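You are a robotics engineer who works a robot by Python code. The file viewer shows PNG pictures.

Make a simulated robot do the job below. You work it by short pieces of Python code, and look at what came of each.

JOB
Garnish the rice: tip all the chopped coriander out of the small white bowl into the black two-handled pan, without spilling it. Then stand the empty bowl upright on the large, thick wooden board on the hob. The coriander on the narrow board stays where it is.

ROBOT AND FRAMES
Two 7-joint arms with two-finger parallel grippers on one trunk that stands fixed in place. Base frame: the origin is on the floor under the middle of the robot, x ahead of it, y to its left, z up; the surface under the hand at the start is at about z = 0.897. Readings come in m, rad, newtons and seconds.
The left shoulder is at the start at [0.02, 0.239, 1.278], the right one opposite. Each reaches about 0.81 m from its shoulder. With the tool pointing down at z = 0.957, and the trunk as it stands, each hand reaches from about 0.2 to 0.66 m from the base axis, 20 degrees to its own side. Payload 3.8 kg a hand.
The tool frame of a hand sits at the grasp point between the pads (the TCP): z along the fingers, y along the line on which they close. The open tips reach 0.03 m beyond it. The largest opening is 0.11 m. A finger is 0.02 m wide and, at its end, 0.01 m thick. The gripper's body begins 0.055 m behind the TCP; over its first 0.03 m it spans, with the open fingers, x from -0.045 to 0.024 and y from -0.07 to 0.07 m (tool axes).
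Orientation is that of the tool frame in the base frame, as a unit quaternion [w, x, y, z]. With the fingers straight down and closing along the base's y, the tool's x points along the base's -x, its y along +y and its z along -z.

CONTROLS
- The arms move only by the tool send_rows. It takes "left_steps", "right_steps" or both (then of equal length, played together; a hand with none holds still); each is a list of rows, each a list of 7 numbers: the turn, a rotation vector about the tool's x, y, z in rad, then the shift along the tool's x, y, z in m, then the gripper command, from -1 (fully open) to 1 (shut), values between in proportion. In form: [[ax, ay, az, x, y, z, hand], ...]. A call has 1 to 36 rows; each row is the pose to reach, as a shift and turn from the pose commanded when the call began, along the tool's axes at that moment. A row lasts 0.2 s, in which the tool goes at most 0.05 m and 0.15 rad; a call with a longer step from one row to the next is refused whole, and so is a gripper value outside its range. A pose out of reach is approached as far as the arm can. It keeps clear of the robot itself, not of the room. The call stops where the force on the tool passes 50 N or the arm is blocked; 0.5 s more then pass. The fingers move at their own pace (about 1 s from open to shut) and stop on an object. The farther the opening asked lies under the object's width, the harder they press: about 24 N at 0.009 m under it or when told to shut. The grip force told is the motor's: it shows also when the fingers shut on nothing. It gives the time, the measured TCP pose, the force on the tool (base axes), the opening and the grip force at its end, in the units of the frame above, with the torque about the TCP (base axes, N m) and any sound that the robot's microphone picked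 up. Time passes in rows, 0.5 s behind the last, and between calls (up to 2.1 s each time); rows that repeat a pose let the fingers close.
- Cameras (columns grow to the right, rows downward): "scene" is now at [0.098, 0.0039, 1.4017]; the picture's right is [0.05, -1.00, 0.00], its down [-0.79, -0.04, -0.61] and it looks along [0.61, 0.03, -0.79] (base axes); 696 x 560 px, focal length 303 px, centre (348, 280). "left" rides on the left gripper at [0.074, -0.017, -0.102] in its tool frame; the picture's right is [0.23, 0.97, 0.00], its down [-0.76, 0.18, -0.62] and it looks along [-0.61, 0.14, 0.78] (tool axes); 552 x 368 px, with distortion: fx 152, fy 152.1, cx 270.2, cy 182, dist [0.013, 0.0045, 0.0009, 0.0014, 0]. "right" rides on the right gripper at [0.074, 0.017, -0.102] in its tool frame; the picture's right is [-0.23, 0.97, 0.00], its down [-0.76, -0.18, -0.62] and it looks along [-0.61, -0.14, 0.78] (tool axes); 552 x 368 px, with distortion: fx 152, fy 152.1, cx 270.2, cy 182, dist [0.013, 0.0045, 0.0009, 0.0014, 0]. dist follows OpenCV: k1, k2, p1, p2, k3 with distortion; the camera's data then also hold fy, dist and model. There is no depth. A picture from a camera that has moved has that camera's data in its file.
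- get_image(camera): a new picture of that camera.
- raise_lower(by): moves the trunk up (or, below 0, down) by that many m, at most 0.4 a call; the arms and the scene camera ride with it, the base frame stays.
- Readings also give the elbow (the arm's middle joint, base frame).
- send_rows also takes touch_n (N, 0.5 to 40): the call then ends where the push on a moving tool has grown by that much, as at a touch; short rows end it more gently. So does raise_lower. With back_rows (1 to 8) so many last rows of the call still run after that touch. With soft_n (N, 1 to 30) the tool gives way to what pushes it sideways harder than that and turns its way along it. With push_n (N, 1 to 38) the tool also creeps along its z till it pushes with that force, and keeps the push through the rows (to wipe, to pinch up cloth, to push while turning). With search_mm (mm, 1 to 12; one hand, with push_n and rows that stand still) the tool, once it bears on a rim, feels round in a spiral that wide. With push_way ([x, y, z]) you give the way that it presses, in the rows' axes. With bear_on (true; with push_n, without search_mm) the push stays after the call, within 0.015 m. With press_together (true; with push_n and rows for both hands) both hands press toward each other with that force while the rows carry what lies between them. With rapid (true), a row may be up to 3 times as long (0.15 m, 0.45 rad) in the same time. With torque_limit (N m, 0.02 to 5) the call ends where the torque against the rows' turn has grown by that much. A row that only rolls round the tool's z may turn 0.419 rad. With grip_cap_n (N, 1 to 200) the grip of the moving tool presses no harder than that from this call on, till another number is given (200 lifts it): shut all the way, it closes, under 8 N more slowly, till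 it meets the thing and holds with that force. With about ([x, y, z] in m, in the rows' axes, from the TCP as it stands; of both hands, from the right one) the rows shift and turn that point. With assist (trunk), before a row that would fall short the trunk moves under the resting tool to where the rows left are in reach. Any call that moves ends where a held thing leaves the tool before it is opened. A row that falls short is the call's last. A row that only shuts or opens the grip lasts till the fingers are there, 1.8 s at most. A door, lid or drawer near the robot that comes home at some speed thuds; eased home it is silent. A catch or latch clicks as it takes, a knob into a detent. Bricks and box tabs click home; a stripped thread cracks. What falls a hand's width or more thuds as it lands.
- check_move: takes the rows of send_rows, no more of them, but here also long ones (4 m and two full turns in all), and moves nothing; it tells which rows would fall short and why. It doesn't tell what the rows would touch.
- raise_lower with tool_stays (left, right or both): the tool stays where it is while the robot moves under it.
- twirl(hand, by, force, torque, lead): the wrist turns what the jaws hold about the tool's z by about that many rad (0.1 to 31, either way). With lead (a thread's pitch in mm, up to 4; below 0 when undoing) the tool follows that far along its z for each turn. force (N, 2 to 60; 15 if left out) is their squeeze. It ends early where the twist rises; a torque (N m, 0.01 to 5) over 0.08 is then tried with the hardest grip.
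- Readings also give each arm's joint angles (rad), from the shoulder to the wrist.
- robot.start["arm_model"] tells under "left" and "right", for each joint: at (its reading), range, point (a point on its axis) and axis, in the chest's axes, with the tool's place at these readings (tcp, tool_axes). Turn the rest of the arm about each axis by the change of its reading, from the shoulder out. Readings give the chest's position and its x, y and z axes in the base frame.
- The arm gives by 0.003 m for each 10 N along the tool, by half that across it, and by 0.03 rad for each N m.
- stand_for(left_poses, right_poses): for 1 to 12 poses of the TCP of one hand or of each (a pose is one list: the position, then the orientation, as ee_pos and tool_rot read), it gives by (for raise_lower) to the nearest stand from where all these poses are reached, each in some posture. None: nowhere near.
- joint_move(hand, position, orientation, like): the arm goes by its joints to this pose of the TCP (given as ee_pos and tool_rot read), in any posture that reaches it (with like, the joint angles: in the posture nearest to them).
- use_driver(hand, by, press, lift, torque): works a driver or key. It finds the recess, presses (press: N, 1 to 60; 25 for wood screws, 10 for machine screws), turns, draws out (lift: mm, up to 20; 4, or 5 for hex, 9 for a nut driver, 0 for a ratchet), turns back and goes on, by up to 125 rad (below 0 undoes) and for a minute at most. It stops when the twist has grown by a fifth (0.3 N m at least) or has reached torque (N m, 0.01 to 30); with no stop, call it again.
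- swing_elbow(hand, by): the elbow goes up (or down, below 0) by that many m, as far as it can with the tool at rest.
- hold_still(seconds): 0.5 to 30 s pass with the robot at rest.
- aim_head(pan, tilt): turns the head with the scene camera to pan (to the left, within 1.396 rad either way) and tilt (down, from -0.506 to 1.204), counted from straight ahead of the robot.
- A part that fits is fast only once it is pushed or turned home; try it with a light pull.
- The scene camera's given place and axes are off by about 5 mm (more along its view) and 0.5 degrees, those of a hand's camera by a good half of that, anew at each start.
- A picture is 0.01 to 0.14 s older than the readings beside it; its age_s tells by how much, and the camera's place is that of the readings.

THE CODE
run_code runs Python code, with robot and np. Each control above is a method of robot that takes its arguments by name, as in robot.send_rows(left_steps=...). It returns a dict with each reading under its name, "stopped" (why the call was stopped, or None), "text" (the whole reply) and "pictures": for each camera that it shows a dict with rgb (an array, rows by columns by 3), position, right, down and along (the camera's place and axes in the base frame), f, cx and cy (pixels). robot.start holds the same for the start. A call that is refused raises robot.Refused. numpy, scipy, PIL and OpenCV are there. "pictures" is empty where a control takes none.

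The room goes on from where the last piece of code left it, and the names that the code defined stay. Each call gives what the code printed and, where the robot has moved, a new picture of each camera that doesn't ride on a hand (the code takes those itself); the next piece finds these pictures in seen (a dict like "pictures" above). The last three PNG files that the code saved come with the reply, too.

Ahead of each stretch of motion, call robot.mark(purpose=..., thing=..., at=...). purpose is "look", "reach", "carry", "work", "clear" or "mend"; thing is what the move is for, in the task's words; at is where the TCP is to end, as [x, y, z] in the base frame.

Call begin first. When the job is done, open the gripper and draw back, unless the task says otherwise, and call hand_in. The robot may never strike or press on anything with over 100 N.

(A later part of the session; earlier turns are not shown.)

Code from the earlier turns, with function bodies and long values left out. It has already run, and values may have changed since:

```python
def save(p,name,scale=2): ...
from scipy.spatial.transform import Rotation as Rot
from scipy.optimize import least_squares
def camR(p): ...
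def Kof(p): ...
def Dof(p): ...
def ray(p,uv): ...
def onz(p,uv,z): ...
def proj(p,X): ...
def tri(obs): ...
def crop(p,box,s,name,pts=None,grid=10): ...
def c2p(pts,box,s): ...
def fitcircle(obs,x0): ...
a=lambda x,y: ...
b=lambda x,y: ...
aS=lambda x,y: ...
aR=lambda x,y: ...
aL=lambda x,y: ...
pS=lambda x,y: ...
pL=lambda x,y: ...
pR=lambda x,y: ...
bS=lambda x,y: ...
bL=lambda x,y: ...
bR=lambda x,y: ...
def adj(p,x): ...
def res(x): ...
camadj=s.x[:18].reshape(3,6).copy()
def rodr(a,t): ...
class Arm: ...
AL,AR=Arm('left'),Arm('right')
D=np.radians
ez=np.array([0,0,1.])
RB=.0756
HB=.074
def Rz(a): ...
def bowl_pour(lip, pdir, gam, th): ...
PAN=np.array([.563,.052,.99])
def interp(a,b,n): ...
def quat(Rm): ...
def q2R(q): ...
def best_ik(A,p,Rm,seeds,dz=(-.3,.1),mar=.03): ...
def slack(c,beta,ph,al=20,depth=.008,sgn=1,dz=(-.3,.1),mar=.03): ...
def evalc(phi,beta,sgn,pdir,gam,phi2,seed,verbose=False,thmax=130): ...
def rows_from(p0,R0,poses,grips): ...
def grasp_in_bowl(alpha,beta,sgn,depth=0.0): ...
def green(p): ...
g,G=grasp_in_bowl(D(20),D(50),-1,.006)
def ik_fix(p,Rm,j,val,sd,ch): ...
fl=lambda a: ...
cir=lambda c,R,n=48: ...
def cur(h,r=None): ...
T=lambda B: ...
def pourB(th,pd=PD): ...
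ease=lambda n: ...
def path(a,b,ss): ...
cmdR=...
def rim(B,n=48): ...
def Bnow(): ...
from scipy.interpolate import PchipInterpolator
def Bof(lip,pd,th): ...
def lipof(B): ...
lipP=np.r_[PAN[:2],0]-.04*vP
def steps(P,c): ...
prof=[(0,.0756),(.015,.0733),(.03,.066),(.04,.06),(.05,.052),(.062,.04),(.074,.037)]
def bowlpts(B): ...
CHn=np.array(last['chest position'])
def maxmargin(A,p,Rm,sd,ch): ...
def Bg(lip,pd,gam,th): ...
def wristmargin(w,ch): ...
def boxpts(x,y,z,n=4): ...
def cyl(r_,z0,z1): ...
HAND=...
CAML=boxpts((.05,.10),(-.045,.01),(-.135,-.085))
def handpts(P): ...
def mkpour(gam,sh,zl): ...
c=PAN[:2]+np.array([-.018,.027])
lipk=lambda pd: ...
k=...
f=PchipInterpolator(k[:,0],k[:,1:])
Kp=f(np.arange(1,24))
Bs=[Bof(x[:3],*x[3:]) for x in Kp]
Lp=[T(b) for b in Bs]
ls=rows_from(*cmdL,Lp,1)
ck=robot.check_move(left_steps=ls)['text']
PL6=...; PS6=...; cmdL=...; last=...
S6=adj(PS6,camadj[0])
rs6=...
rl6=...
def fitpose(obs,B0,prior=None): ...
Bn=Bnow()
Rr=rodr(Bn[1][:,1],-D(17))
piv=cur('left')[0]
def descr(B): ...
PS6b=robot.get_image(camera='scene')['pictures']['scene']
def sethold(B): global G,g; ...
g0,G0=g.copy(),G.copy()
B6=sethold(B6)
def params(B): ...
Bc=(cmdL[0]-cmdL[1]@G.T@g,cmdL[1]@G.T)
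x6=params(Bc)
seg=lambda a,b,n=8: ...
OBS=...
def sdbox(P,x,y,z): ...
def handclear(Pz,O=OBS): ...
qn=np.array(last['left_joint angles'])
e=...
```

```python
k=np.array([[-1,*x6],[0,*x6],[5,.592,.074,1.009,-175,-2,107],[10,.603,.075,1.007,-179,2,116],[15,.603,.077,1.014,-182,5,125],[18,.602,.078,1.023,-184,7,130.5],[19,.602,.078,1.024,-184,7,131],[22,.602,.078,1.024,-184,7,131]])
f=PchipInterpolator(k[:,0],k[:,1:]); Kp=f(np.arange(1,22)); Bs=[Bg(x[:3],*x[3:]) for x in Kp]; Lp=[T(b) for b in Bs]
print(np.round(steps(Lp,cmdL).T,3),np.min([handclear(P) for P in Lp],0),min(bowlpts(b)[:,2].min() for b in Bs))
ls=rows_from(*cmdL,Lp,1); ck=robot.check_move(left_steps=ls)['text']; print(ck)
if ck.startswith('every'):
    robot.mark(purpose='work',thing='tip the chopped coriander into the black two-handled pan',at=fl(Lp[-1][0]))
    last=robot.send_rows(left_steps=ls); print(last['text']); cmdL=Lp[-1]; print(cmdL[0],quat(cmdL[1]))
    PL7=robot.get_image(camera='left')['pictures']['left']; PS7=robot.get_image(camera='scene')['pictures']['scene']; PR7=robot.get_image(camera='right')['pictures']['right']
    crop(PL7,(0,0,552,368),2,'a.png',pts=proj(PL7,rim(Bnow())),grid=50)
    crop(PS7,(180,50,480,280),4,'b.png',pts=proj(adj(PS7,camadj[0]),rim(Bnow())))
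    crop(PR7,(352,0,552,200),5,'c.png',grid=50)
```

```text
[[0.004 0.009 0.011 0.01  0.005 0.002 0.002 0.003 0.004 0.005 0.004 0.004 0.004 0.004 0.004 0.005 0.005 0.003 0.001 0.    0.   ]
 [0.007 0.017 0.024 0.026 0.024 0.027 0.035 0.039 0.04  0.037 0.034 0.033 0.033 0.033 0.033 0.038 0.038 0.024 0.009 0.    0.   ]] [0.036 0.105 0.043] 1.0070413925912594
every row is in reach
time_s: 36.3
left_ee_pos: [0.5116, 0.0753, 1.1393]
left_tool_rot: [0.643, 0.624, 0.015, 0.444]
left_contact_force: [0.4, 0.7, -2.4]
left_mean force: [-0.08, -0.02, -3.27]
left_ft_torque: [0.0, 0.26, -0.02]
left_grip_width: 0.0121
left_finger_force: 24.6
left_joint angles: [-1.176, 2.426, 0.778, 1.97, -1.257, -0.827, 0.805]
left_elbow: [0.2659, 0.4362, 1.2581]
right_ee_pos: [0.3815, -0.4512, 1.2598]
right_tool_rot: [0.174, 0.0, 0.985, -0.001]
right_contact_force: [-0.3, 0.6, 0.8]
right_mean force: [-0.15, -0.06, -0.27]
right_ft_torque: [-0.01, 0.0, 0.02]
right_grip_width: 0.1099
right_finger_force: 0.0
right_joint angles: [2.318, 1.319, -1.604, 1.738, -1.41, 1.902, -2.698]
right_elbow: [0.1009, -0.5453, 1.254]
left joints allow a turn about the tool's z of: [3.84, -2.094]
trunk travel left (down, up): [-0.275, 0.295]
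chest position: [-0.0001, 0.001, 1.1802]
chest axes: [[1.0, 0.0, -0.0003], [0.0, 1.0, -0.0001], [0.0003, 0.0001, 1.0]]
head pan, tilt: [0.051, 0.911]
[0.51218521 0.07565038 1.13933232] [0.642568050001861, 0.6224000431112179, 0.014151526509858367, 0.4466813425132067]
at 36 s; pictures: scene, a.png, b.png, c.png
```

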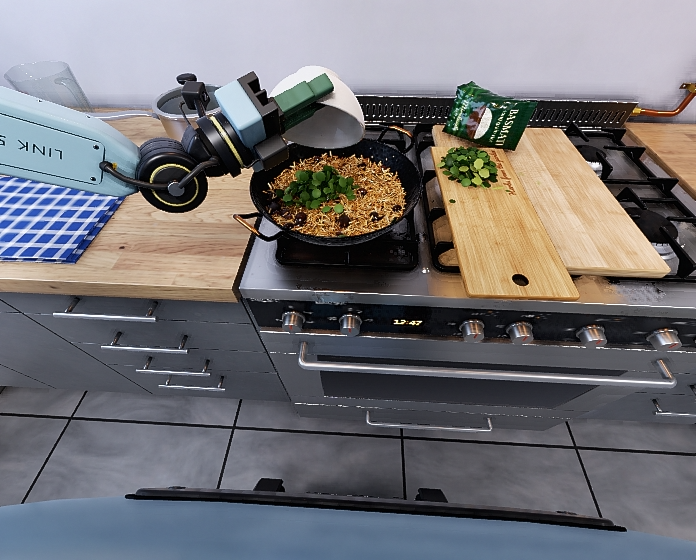

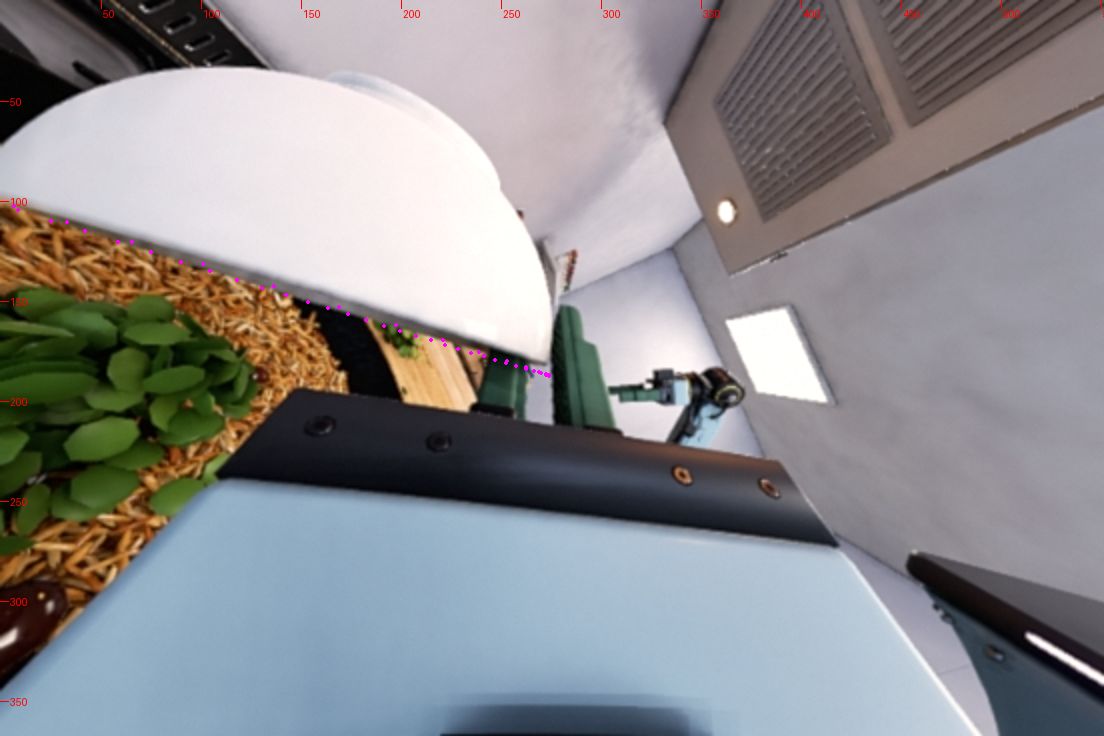

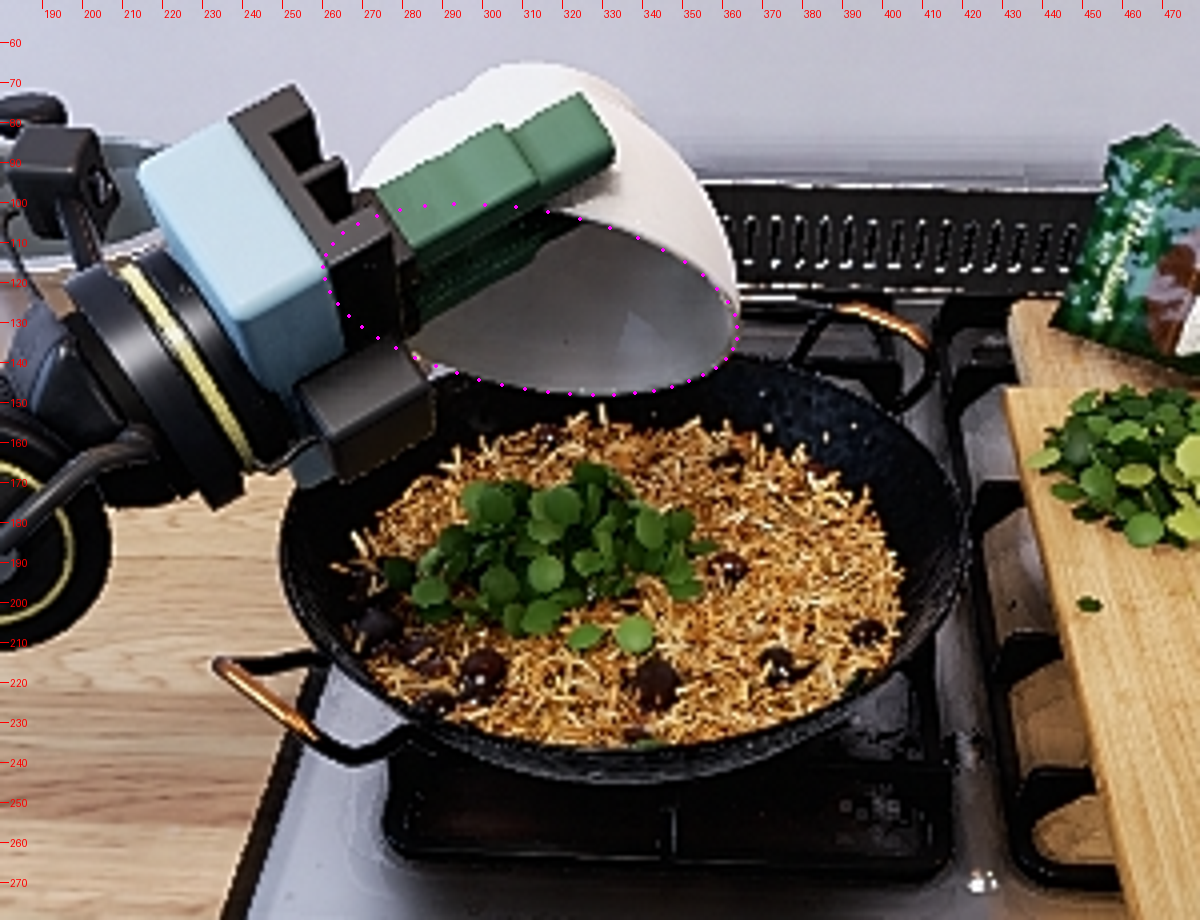

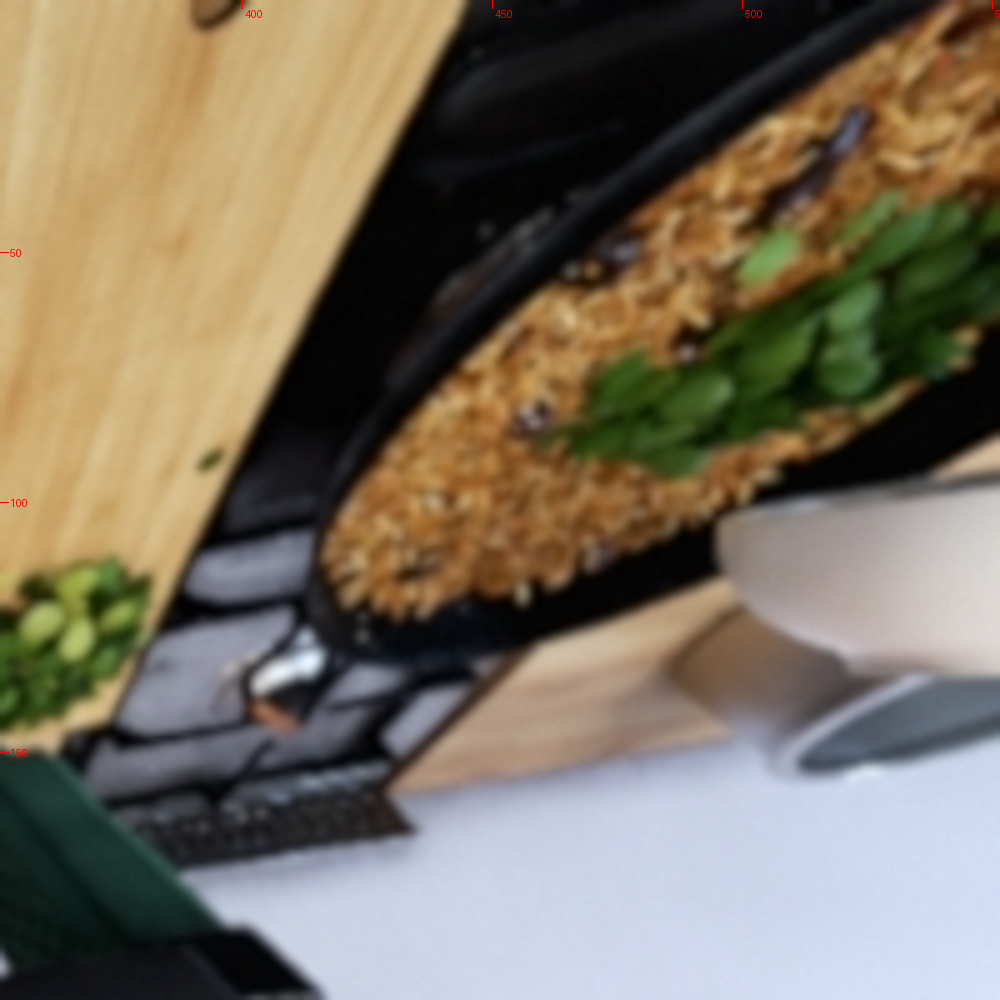

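```python
g7,G7=g.copy(),G.copy(); g,G=g0.copy(),G0.copy()
Bc=(cmdL[0]-cmdL[1]@G.T@g,cmdL[1]@G.T); x7=params(Bc); print(x7,Bc[0])
qn=np.array(last['left_joint angles']); qr=np.array(last['right_joint angles'])
FING=np.vstack([boxpts((-.012,.012),(-.035,.035),(-.055,.03))])
CAMR=CAML*np.array([1,-1,1])
def hh(PLf,PRt):
    pts=np.vstack([HAND,CAMR,FING])@PRt[1].T+PRt[0]
    return handclear(PLf,pts).min()
for cen,phL in (([.54,.11,1.10],-120),([.53,.10,1.10],-125)):
    BH=(np.array(cen),Rz(D(phL))); x,e,m=maxmargin(AL,*T(BH),qn,CHn); print(cen,phL,round(m,2),np.round(x,2))
    for phR in (90,105,120):
        row=[]
        for be in (0,-25,-40):
            gr,Gr=grasp_in_bowl(D(19),D(be),1,.003); PRt=(BH[0]+Rz(D(phR))@gr,Rz(D(phR))@Gr)
            x,e,m=maxmargin(AR,*PRt,qr,CHn); row.append((be,float(hh(T(BH),PRt)),round(float(m),2),np.round(x,1).tolist()))
        print('  ',phR,*row,sep='\n      ')
```

```text
[   0.62609887    0.07563479    1.04853547 -190.49155605   16.83987259  143.21278239] [0.56656569 0.08665953 1.09380815]
[0.54, 0.11, 1.1] -120 0.05 [-0.84  2.51  0.56  1.7  -0.2   0.21  2.7 ]
  
      90
      (0, 0.058, 0.35, [1.5, 0.1, -1.1, 1.0, -1.6, 1.7, -2.2])
      (-25, 0.058, 0.4, [1.4, 0.1, -1.0, 1.5, -2.2, 1.6, -1.9])
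      (-40, 0.056, -0.37, [-1.1, 2.9, 1.2, 1.7, -1.9, 0.9, -1.3])
  
      105
      (0, 0.057, 0.35, [1.7, -0.1, -1.4, 0.7, -1.4, 1.6, -2.6])
      (-25, 0.059, 0.63, [1.9, 0.2, -1.8, 1.3, -1.4, 1.0, -2.2])
      (-40, 0.061, 0.63, [2.0, 0.3, -1.9, 1.6, -1.7, 0.7, -1.8])
  
      120
      (0, 0.052, -0.13, [1.7, -0.3, -1.4, 0.2, -1.3, 1.7, -3.1])
      (-25, 0.055, 0.35, [1.7, 0.2, -1.5, 1.1, -1.4, 1.2, -2.7])
      (-40, 0.059, 0.55, [2.0, 0.2, -2.0, 1.4, -1.3, 0.6, -2.4])
[0.53, 0.1, 1.1] -125 0.08 [-0.89  2.49  0.65  1.68 -0.28  0.28  2.69]
  
      90
      (0, 0.058, 0.35, [1.5, 0.1, -1.1, 1.1, -1.6, 1.7, -2.1])
      (-25, 0.059, 0.35, [1.3, 0.2, -1.0, 1.5, -2.2, 1.7, -1.9])
      (-40, 0.06, -0.33, [-1.1, 2.9, 1.2, 1.7, -1.9, 0.9, -1.3])
  
      105
      (0, 0.055, 0.35, [1.6, 0.0, -1.3, 0.8, -1.5, 1.7, -2.6])
      (-25, 0.058, 0.64, [1.5, 0.2, -1.2, 1.4, -1.8, 1.4, -2.2])
      (-40, 0.061, 0.58, [2.0, 0.3, -2.0, 1.6, -1.7, 0.7, -1.7])
  
      120
      (0, 0.05, -0.12, [1.7, -0.3, -1.4, 0.2, -1.3, 1.7, -3.1])
      (-25, 0.054, 0.35, [1.8, 0.2, -1.7, 1.2, -1.2, 1.0, -2.7])
      (-40, 0.059, 0.66, [1.9, 0.3, -1.8, 1.5, -1.5, 0.7, -2.3])
at 36 s; pictures: none, as the robot has not moved
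```

```python
def untilt(cen,phL,th1,n=24):
    # keyframes in bowl centre, pour azimuth, lip azimuth, tilt (hand's nominal frame)
    k=np.array([[-1,*Bc[0],*x7[3:]],[0,*Bc[0],*x7[3:]],[5,.553,.09,1.10,-176,6,121],[10,.555,.105,1.105,-152,0,90],[15,.555,.12,1.108,-128,0,58],[20,cen[0]+.003,cen[1]-.002,cen[2]+.003,phL-7,0,th1+20],[n,*cen,phL,0,th1],[n+1,*cen,phL,0,th1]])
    f=PchipInterpolator(k[:,0],k[:,1:]); return [(x[:3],Bg([0,0,0],*x[3:])[1]) for x in f(np.arange(1,n+1))]
for cen,phL,th1 in (([.54,.13,1.105],-100,0),([.54,.13,1.105],-105,8),([.54,.14,1.105],-95,5)):
    Bs=untilt(np.array(cen),phL,th1); Lp=[T(b) for b in Bs]; x=qn.copy(); Q=[]
    for P in Lp:
        x,e,m=maxmargin(AL,*P,x,CHn); Q.append(np.r_[x,m])
    Q=np.array(Q); print(cen,phL,th1,steps(Lp,cmdL).max(0),np.min([handclear(P) for P in Lp],0)); print(np.round(Q[1::3],2),np.round(Q[-1],2))
    print('low',min(bowlpts(b)[:,2].min() for b in Bs),min(bowlpts((P[0]-P[1]@G7.T@g7,P[1]@G7.T))[:,2].min() for P in Lp))
```

```text
[0.54, 0.13, 1.105] -100 0 [0.01324096 0.16365019] [0.037 0.076 0.047]
[[-1.06  2.48  0.67  2.01 -1.14 -0.86  0.87  0.09]
 [-0.99  2.44  0.75  2.08 -0.76 -0.7   0.87  0.12]
 [-0.96  2.45  0.86  2.07 -0.17 -0.66  0.71  0.12]
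 [-0.94  2.47  0.96  2.01  0.42 -0.73  0.57  0.1 ]
 [-0.93  2.48  1.01  1.92  0.82 -0.8   0.59  0.08]
 [-0.92  2.45  0.98  1.86  1.1  -0.79  0.77  0.12]
 [-0.89  2.37  0.9   1.9   1.2  -0.67  1.08  0.2 ]
 [-0.87  2.32  0.78  1.94  1.13 -0.47  1.41  0.25]] [-0.87  2.32  0.77  1.94  1.11 -0.45  1.47  0.25]
low 1.025265626996763 1.02194521308894
[0.54, 0.13, 1.105] -105 8 [0.0109475  0.14472719] [0.037 0.087 0.047]
[[-1.06  2.48  0.67  2.01 -1.14 -0.86  0.87  0.09]
 [-0.99  2.44  0.75  2.08 -0.76 -0.7   0.87  0.12]
 [-0.96  2.45  0.86  2.07 -0.17 -0.66  0.71  0.12]
 [-0.94  2.47  0.96  2.01  0.42 -0.73  0.57  0.1 ]
 [-0.93  2.48  1.01  1.91  0.83 -0.8   0.59  0.08]
 [-0.92  2.45  0.99  1.86  1.07 -0.79  0.73  0.11]
 [-0.9   2.39  0.93  1.88  1.2  -0.71  0.92  0.18]
 [-0.88  2.34  0.83  1.9   1.24 -0.53  1.16  0.23]] [-0.88  2.33  0.81  1.91  1.24 -0.5   1.19  0.23]
low 1.025080639700009 1.02194521308894
[0.54, 0.14, 1.105] -95 5 [0.01487146 0.15973014] [0.037 0.084 0.047]
[[-1.06  2.48  0.67  2.01 -1.14 -0.86  0.87  0.09]
 [-0.99  2.44  0.75  2.08 -0.76 -0.7   0.87  0.12]
 [-0.96  2.45  0.86  2.07 -0.17 -0.66  0.71  0.12]
 [-0.94  2.47  0.96  2.01  0.42 -0.72  0.57  0.1 ]
 [-0.93  2.48  1.    1.91  0.83 -0.79  0.59  0.09]
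 [-0.92  2.45  0.99  1.88  1.06 -0.85  0.81  0.12]
 [-0.89  2.37  0.93  1.94  1.11 -0.83  1.16  0.19]
 [-0.86  2.31  0.82  1.99  1.06 -0.65  1.49  0.25]] [-0.86  2.31  0.81  1.99  1.04 -0.62  1.54  0.26]
low 1.0252963480748818 1.02194521308894
at 36 s; pictures: none, as the robot has not moved
```

```python
cenH=np.array([.54,.11,1.105])
Bs=untilt(cenH,-104,3); Lp=[T(b) for b in Bs]
gr,Gr=grasp_in_bowl(D(19),D(-30),1,.003); PHR=D(100)
PRg=(cenH+Rz(PHR)@gr,Rz(PHR)@Gr); dR=Rz(PHR)@np.array([np.sin(D(19)),0,-np.cos(D(19))])
PRpre=(PRg[0]-.04*dR-.045*PRg[1][:,2],PRg[1]); print(PRg[0],PRpre[0])
ss=np.r_[np.zeros(6),ease(18)]; Rp_=path(cmdR,PRpre,ss); grs=list(np.interp(np.arange(24),[12,20],[-1,.35]))
print(steps(Lp,cmdL).max(0),steps(Rp_,cmdR).max(0),'hand-hand',min(hh(a,b) for a,b in zip(Lp,Rp_)),hh(Lp[-1],PRg))
from scipy.spatial.distance import cdist
print('right to bowl',min(cdist(np.vstack([HAND,CAMR,FING])@P[1].T+P[0],bowlpts(b)).min() for P,b in zip(Rp_,Bs)))
ls=rows_from(*cmdL,Lp,1); rs_=rows_from(*cmdR,Rp_,grs)
PLf=np.array([.53,-.378,.953+HB]); 
extra=[PRg,(PLf+.07*ez+Rz(D(85))@gr,Rz(D(85))@Gr),(PLf+Rz(D(85))@gr,Rz(D(85))@Gr)]
print(robot.check_move(left_steps=ls+[ls[-1]]*3,right_steps=rs_+rows_from(*cmdR,extra,.35))['text'])
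ck=robot.check_move(left_steps=ls,right_steps=rs_)['text']; print(ck)
if ck.startswith('every') and steps(Lp,cmdL).max(0)[1]<.15:
    robot.mark(purpose='carry',thing='empty small white bowl, upright to the right hand',at=fl(Lp[-1][0]))
    last=robot.send_rows(left_steps=ls,right_steps=rs_); print(last['text']); cmdL=Lp[-1]; cmdR=Rp_[-1]
    PL8=robot.get_image(camera='left')['pictures']['left']; PS8=robot.get_image(camera='scene')['pictures']['scene']; PR8=robot.get_image(camera='right')['pictures']['right']
    crop(PL8,(0,0,552,368),2,'a.png',pts=proj(PL8,rim(Bnow())),grid=50)
    crop(PS8,(180,30,480,260),4,'b.png',pts=proj(adj(PS8,camadj[0]),rim(Bnow())))
    crop(PR8,(0,0,552,368),2,'c.png',pts=proj(PR8,rim(Bnow())),grid=50)
```

```text
[0.5526109  0.03848002 1.10216344] [0.53491731 0.00925304 1.17683213]
[0.01125183 0.14472719] [0.0408115  0.03305748] hand-hand 0.086 0.051
right to bowl 0.04861509823337869
every row is in reach
every row is in reach
time_s: 41.6
left_ee_pos: [0.5578, 0.1794, 1.1037]
left_tool_rot: [0.398, 0.047, 0.897, -0.184]
left_contact_force: [1.2, -0.7, -4.5]
left_ft_torque: [0.25, -0.02, -0.01]
left_grip_width: 0.0121
left_finger_force: 23.9
left_joint angles: [-0.963, 2.323, 0.909, 1.909, 1.194, -0.517, 1.29]
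left_elbow: [0.2254, 0.4577, 1.2978]
right_ee_pos: [0.5364, 0.0094, 1.1776]
right_tool_rot: [0.24, -0.038, 0.953, 0.181]
right_contact_force: [0.0, 0.4, -0.4]
right_ft_torque: [0.01, -0.04, -0.02]
right_grip_width: 0.036
right_finger_force: 0.0
right_joint angles: [1.95, 0.349, -1.621, 1.513, -1.52, 1.133, -1.998]
right_elbow: [0.3112, -0.3212, 1.2921]
left joints allow a turn about the tool's z of: [4.712, -1.745]
right joints allow a turn about the tool's z of: [5.061, -0.873]
trunk travel left (down, up): [-0.275, 0.295]
chest position: [-0.0006, 0.0005, 1.179]
chest axes: [[1.0, 0.0, -0.0001], [0.0, 1.0, 0.0002], [0.0001, -0.0002, 1.0]]
head pan, tilt: [0.051, 0.911]
at 42 s; pictures: scene, a.png, b.png, c.png
```

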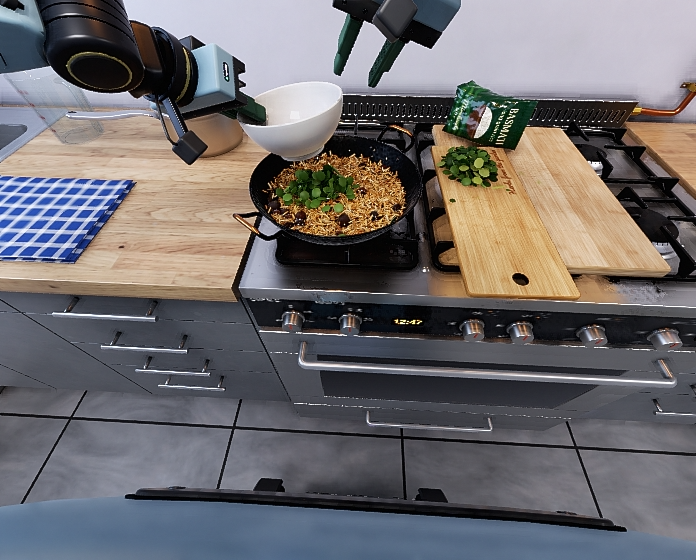

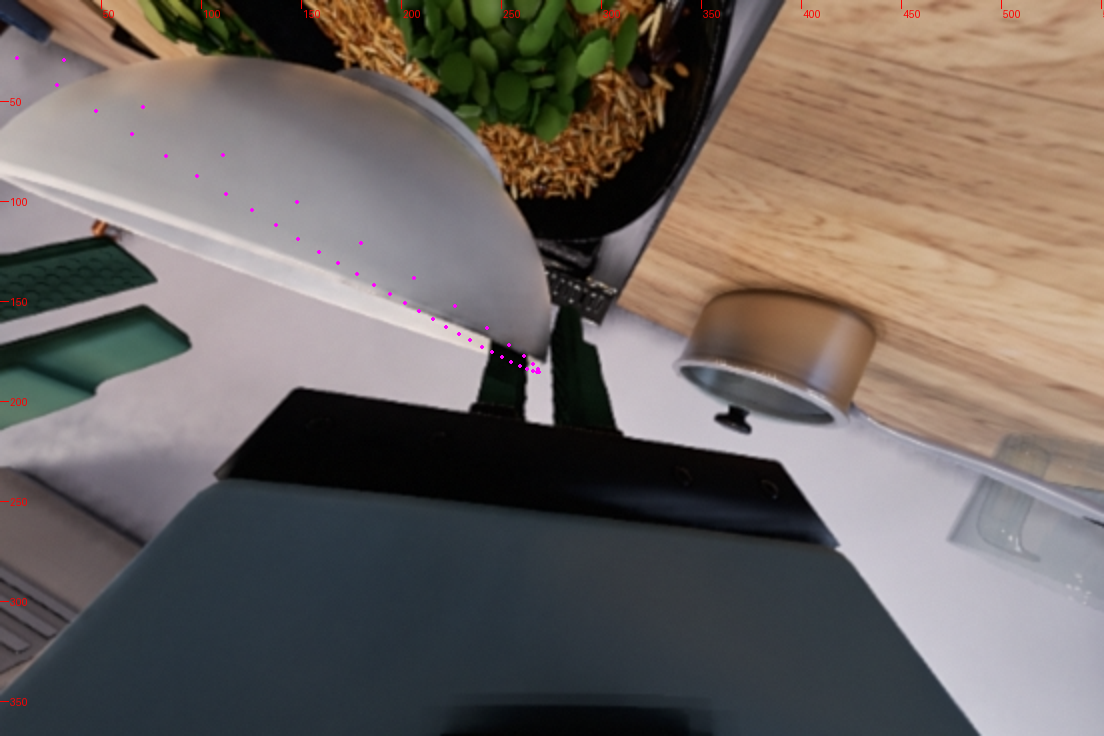

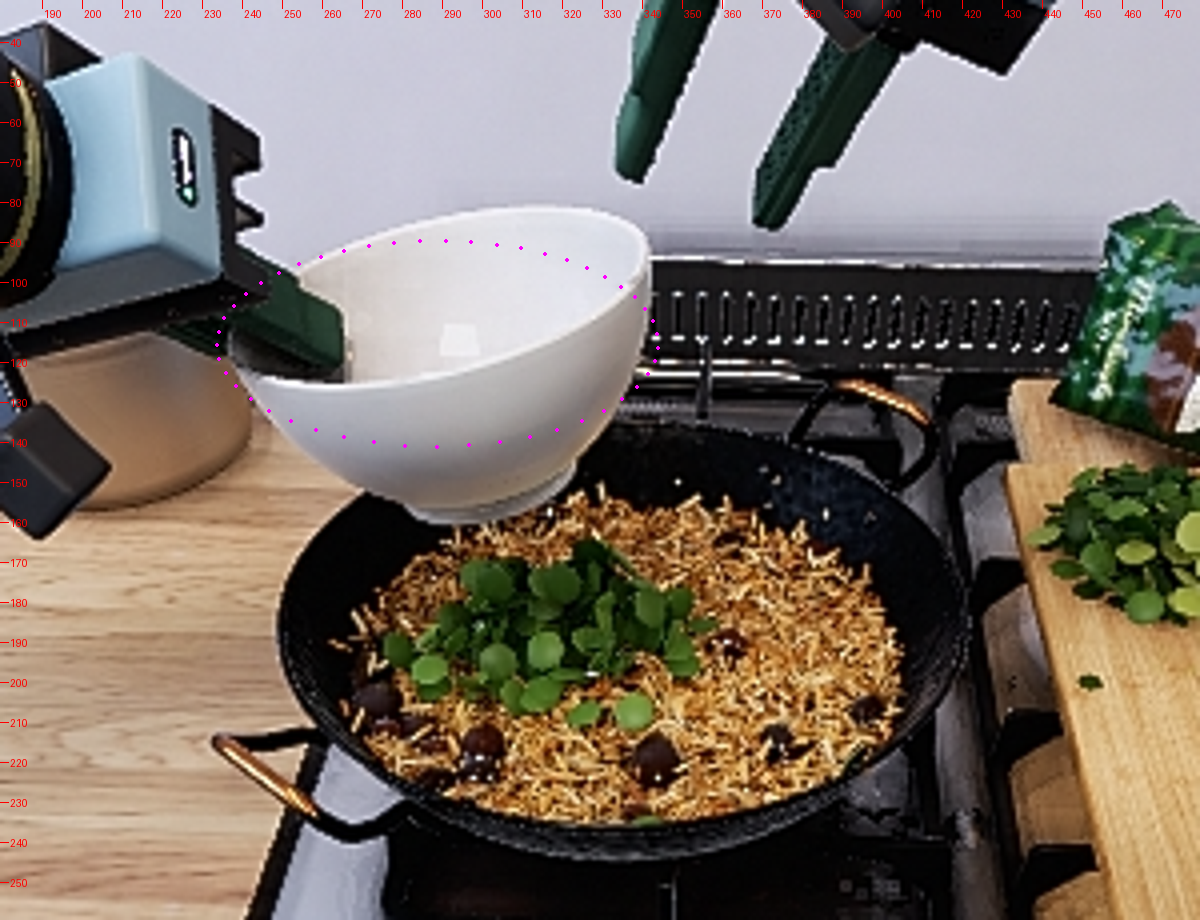

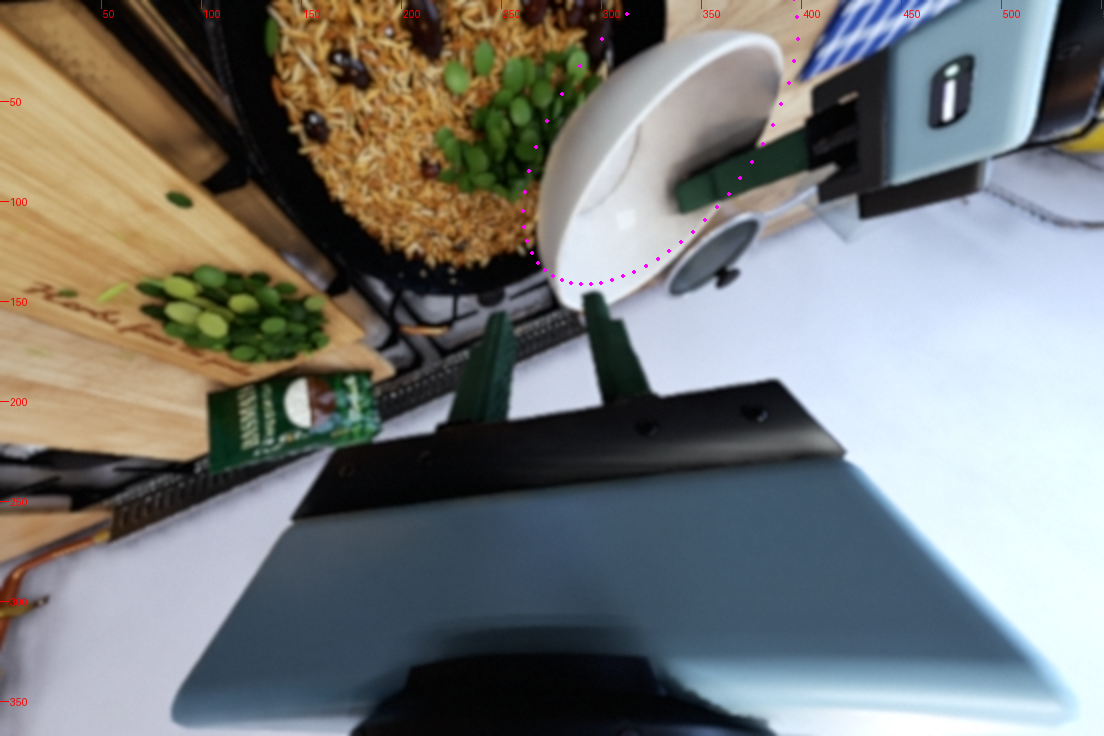

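```python
g,G=g7.copy(),G7.copy()
S8=adj(PS8,camadj[0])
crop(PS8,(225,70,355,170),8,'a.png',pts=proj(S8,rim(Bnow())))
crop(PR8,(260,5,410,165),6,'b.png',pts=proj(PR8,rim(Bnow())))
crop(PL8,(0,60,290,200),4,'c.png',pts=proj(PL8,rim(Bnow())))
print(descr(Bnow()))
```

```text
{'c': array([0.5478, 0.1119, 1.1238]), 'tilt': 10.0, 'az': 68.7, 'lip': array([0.5743, 0.1815, 1.1106])}
at 42 s; pictures: a.png, b.png, c.png
```

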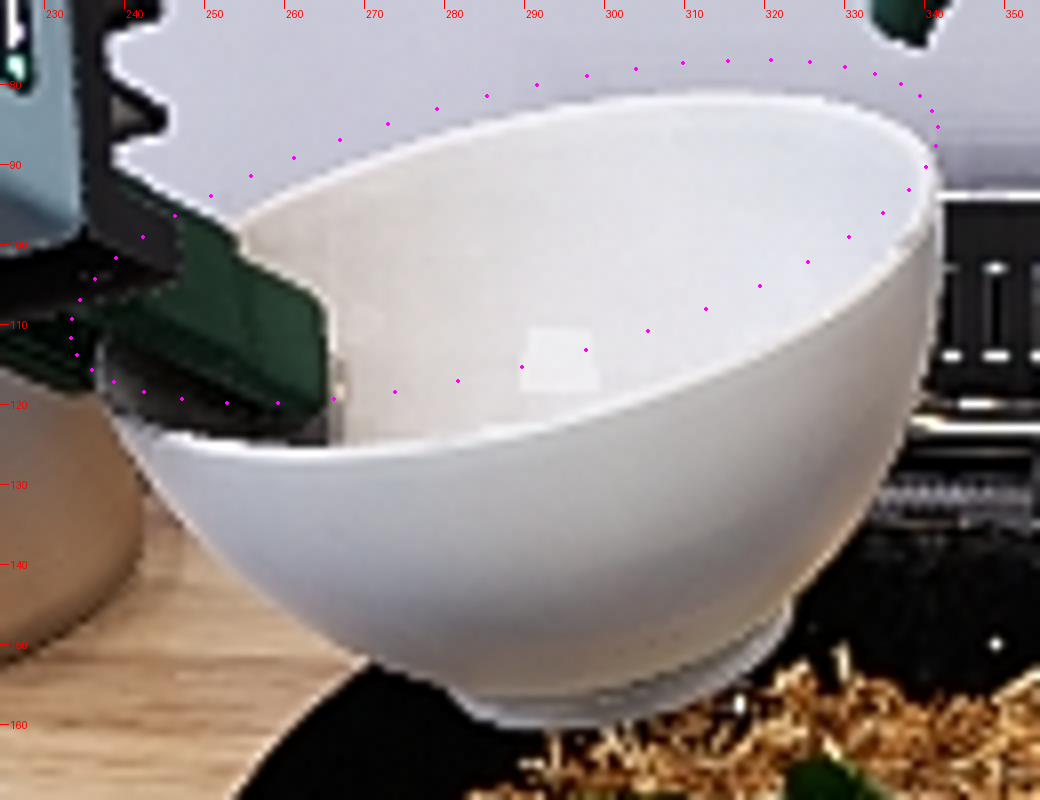

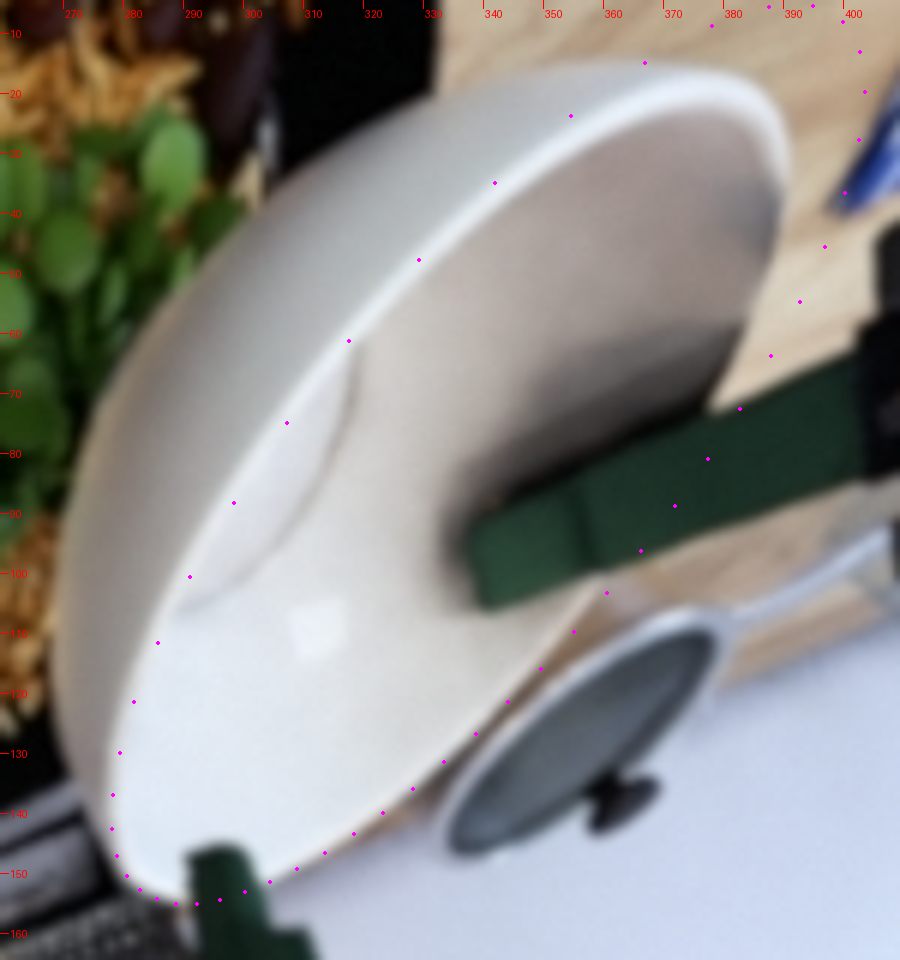

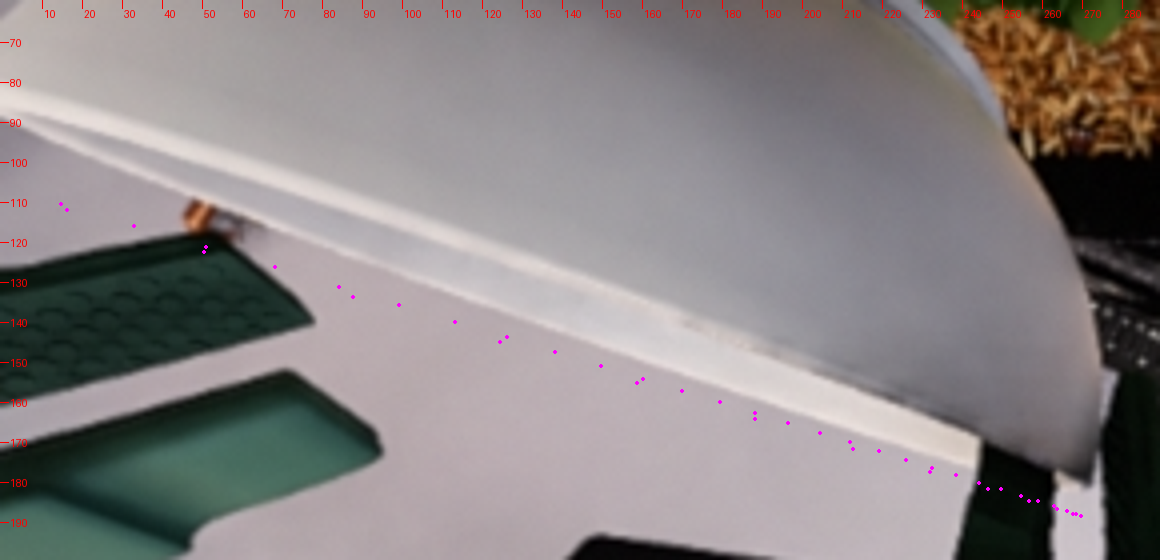

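```python
rs8=c2p([(235,218),(350,165),(480,122),(600,100),(720,92),(830,100),(905,130),(937,180),(905,250),(820,315),(700,372),(560,420),(420,450),(290,459),(170,447),(112,410),(97,360)],(225,70),8)
rr8=c2p([(700,72),(760,88),(790,160),(775,260),(745,340),(590,595),(500,705),(400,800),(290,880),(160,900),(115,860),(108,780),(140,650),(215,505),(320,360),(440,225),(560,125),(630,88)],(260,5),6)
rl8=c2p([(0,92),(200,148),(400,215),(600,285),(800,360),(960,425),(1090,485),(20,128),(250,225),(500,322),(750,400),(960,465)],(0,60),4)
B8,e=fitpose([(S8,rs8,.7),(PR8,rr8,.7),(PL8,rl8,.4)],Bnow()); print(descr(B8),e)
print(descr(fitpose([(PR8,rr8,.7),(PL8,rl8,.4)],B8)[0])); print(descr(fitpose([(PR8,rr8,.7),(S8,rs8,.7)],B8)[0]))
B8=sethold(B8); print(g)
def frame(B,phi):
    n=B[1][:,2]; u=np.array([np.cos(phi),np.sin(phi),0]); u-=n*(u@n); u/=np.linalg.norm(u); return np.array([u,np.cross(n,u),n]).T
for ph in (95,100,110):
    F=frame(B8,D(ph)); P=(B8[0]+F@gr,F@Gr); print(ph,np.round(P[0],4),np.round(P[1][:,2],2),hh(cmdL,P),(P[0]-cmdR[0])@P[1],robot.check_move(right_steps=rows_from(*cmdR,path(cmdR,P,ease(8)),.35))['text'])
crop(PR8,(260,5,410,165),6,'b.png',pts=proj(PR8,rim(B8)))
```

```text
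{'c': array([0.5532, 0.1112, 1.1175]), 'tilt': 9.8, 'az': 75.0, 'lip': array([0.5722, 0.1832, 1.1046])} [0.3 0.3 0.3 0.6 1.1 1.4 1.8 0.4 1.1 1.5 1.6 1.8 2.  1.8 1.9 1.  0.1 2.3 1.8 0.  0.7 0.8 0.9 1.2 1.2 1.6 0.2 1.2 1.6 1.1 1.2 1.5 1.3 1.2 1.6 3.8 1.2
 0.8 0.6 0.3 0.1 0.  1.7 0.6 1.  0.4 0.3]
{'c': array([0.5532, 0.1112, 1.1175]), 'tilt': 9.8, 'az': 75.0, 'lip': array([0.5722, 0.1832, 1.1046])}
{'c': array([0.5565, 0.1152, 1.1146]), 'tilt': 8.8, 'az': 78.2, 'lip': array([0.5717, 0.1884, 1.103 ])}
[-0.06971083 -0.         -0.00211408]
95 [0.56   0.0394 1.1263] [ 0.43  0.19 -0.88] 0.039 [-0.00006614  0.01912761  0.06102428] every row is in reach
100 [0.5663 0.0402 1.1259] [ 0.4   0.23 -0.89] 0.042 [-0.00869901  0.01618587  0.06483884] every row is in reach
110 [0.5786 0.0435 1.1248] [ 0.33  0.3  -0.9 ] 0.046 [-0.02543896  0.00805146  0.07126946] every row is in reach
at 42 s; pictures: scene, b.png
```

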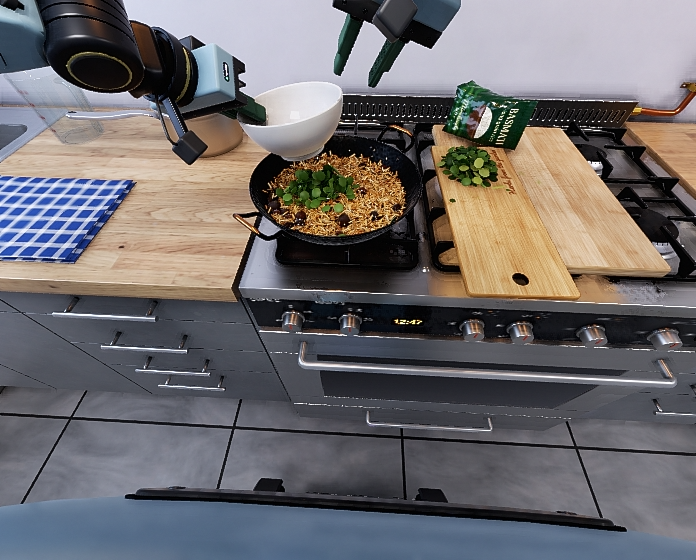

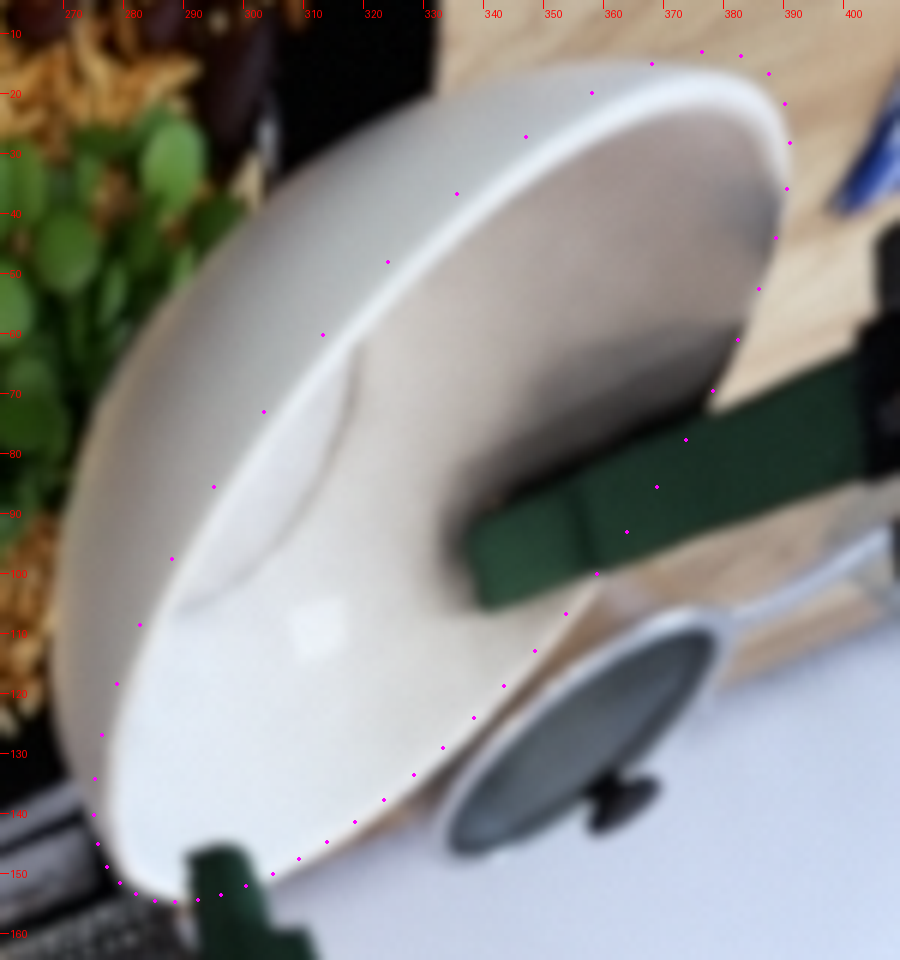

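```python
def fitpose(obs,B0,R0=RB,wR=500):
    def mk(x): return B0[0]+x[:3],Rot.from_rotvec(B0[1]@np.r_[x[3:5],0]).as_matrix()@B0[1]
    U=cir(np.zeros(3),1,720)
    def r(x):
        B=mk(x); C=(U*(R0+x[5]))@B[1].T+B[0]; out=[]
        for p,pts,w in obs:
            uv=proj(p,C)
            for q in pts:
                i=np.linalg.norm(uv-q,axis=1).argmin(); tt=uv[(i+1)%720]-uv[i-1]; tt/=np.linalg.norm(tt)+1e-9; e=q-uv[i]; out.append(w*(e[0]*tt[1]-e[1]*tt[0]))
        return np.r_[out,wR*x[5]]
    def jac(x): return np.array([(r(x+h)-r(x-h))/(2*h.sum()) for h in np.diag([2e-4]*3+[2e-3]*2+[2e-4])]).T
    s=least_squares(r,np.zeros(6),jac=jac,x_scale=[.01,.01,.01,.1,.1,.01],loss='soft_l1'); return mk(s.x),R0+s.x[5],np.round(s.fun,1)
for obs in ([(S8,rs8,.5),(PR8,rr8,1),(PL8,rl8,.3)],[(PR8,rr8,1),(PL8,rl8,.3)],[(PR8,rr8,1),(S8,rs8,.5)],[(PR8,rr8,1)]):
    Bx,Rx,e=fitpose(obs,B8,.0745); F=frame(Bx,D(100)); print(descr(Bx),round(Rx,4),np.abs(e).mean().round(2),'rim pt',np.round(Bx[0]-Rx*F[:,0],4))
B8,R8,e=fitpose([(S8,rs8,.5),(PR8,rr8,1),(PL8,rl8,.3)],B8,.0745)
crop(PR8,(260,5,410,165),6,'b.png',pts=proj(PR8,cir(np.zeros(3),R8)@B8[1].T+B8[0]))
```

```text
{'c': array([0.5537, 0.1123, 1.1181]), 'tilt': 9.5, 'az': 79.2, 'lip': array([0.5679, 0.1855, 1.1056])} 0.0747 0.91 rim pt [0.5672 0.0397 1.1296]
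{'c': array([0.5527, 0.111 , 1.1198]), 'tilt': 9.8, 'az': 82.6, 'lip': array([0.5617, 0.1849, 1.107 ])} 0.0742 0.74 rim pt [0.566  0.0389 1.1318]
{'c': array([0.5585, 0.1169, 1.114 ]), 'tilt': 9.0, 'az': 78.8, 'lip': array([0.5728, 0.1902, 1.1021])} 0.077 0.55 rim pt [0.5724 0.042  1.1252]
{'c': array([0.5538, 0.1123, 1.1189]), 'tilt': 9.2, 'az': 81.6, 'lip': array([0.5642, 0.1862, 1.1068])} 0.0745 0.23 rim pt [0.5672 0.0399 1.1302]
at 42 s; pictures: b.png
```

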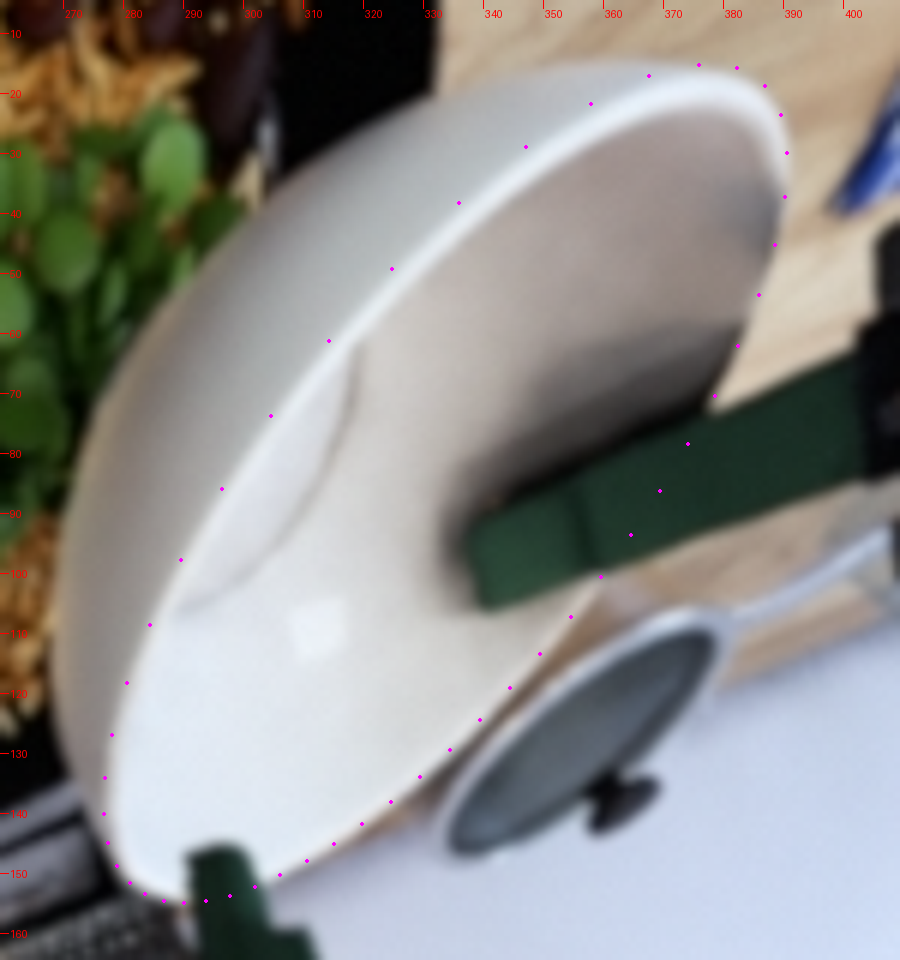

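```python
B8=sethold(B8)
gr,Gr=grasp_in_bowl(D(16),D(-30),1,.005); gr[0]+=.0008
F=frame(B8,D(103)); PRg=(B8[0]+F@gr,F@Gr); dl=(PRg[0]-cmdR[0])@PRg[1]; print(PRg[0],dl,hh(cmdL,PRg))
n=9; s1=np.r_[ease(5),np.ones(4)]; s2=ease(n); s3=np.r_[ease(7),1,1]
rots=path(cmdR,PRg,s1)
Rp_=[(cmdR[0]+PRg[1]@(dl*np.array([c_,a_,b_])),r_[1]) for a_,b_,c_,r_ in zip(s1,s2,s3,rots)]
wall=np.vstack([cir(-d*ez,r_-o,180) for d,r_ in prof[:4] for o in (0,.004)])@B8[1].T+B8[0]
for P in Rp_:
    W=(wall-P[0])@P[1]; print(np.round([sdbox(W,(-.012,.012),(.018,.03),(-.055,.03)).min(),sdbox(W,(-.012,.012),(-.03,-.018),(-.055,.03)).min()],3),end=' ')
rs_=rows_from(*cmdR,Rp_,.35); ck=robot.check_move(right_steps=rs_)['text']; print(ck)
if ck.startswith('every'):
    robot.mark(purpose='reach',thing='empty small white bowl',at=fl(PRg[0]))
    last=robot.send_rows(right_steps=rs_); print(last['text']); cmdR=Rp_[-1]
    PS9=robot.get_image(camera='scene')['pictures']['scene']; PR9=robot.get_image(camera='right')['pictures']['right']
    crop(PS9,(200,20,440,200),5,'b.png')
    crop(PR9,(150,0,500,260),3,'c.png',pts=proj(PR9,cir(np.zeros(3),R8)@B8[1].T+B8[0]),grid=50)
```

```text
[0.5701154  0.04288622 1.12409211] [-0.0129716   0.01832256  0.06817351] 0.038
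[0.02  0.034] [0.015 0.029] [0.01  0.023] [0.012 0.017] [0.014 0.014] [0.014 0.013] [0.014 0.013] [0.014 0.013] [0.013 0.013] every row is in reach
time_s: 43.6
left_ee_pos: [0.558, 0.1797, 1.1035]
left_tool_rot: [0.398, 0.047, 0.898, -0.183]
left_contact_force: [-0.1, -0.5, -3.6]
left_ft_torque: [0.2, -0.05, 0.01]
left_grip_width: 0.0121
left_finger_force: 24.4
left_joint angles: [-0.963, 2.323, 0.909, 1.909, 1.194, -0.518, 1.288]
left_elbow: [0.2254, 0.4577, 1.2978]
right_ee_pos: [0.5699, 0.0435, 1.1246]
right_tool_rot: [0.219, -0.093, 0.967, 0.086]
right_contact_force: [0.7, 0.0, 0.3]
right_ft_torque: [0.01, -0.02, -0.04]
right_grip_width: 0.036
right_finger_force: 0.1
right_joint angles: [1.885, 0.112, -1.696, 1.215, -1.532, 1.215, -2.201]
right_elbow: [0.3253, -0.2471, 1.2723]
right joints allow a turn about the tool's z of: [5.236, -0.698]
trunk travel left (down, up): [-0.275, 0.295]
chest position: [-0.0004, 0.0007, 1.179]
chest axes: [[1.0, 0.0, -0.0003], [0.0, 1.0, 0.0], [0.0003, 0.0, 1.0]]
head pan, tilt: [0.051, 0.911]
at 44 s; pictures: scene, b.png, c.png
```

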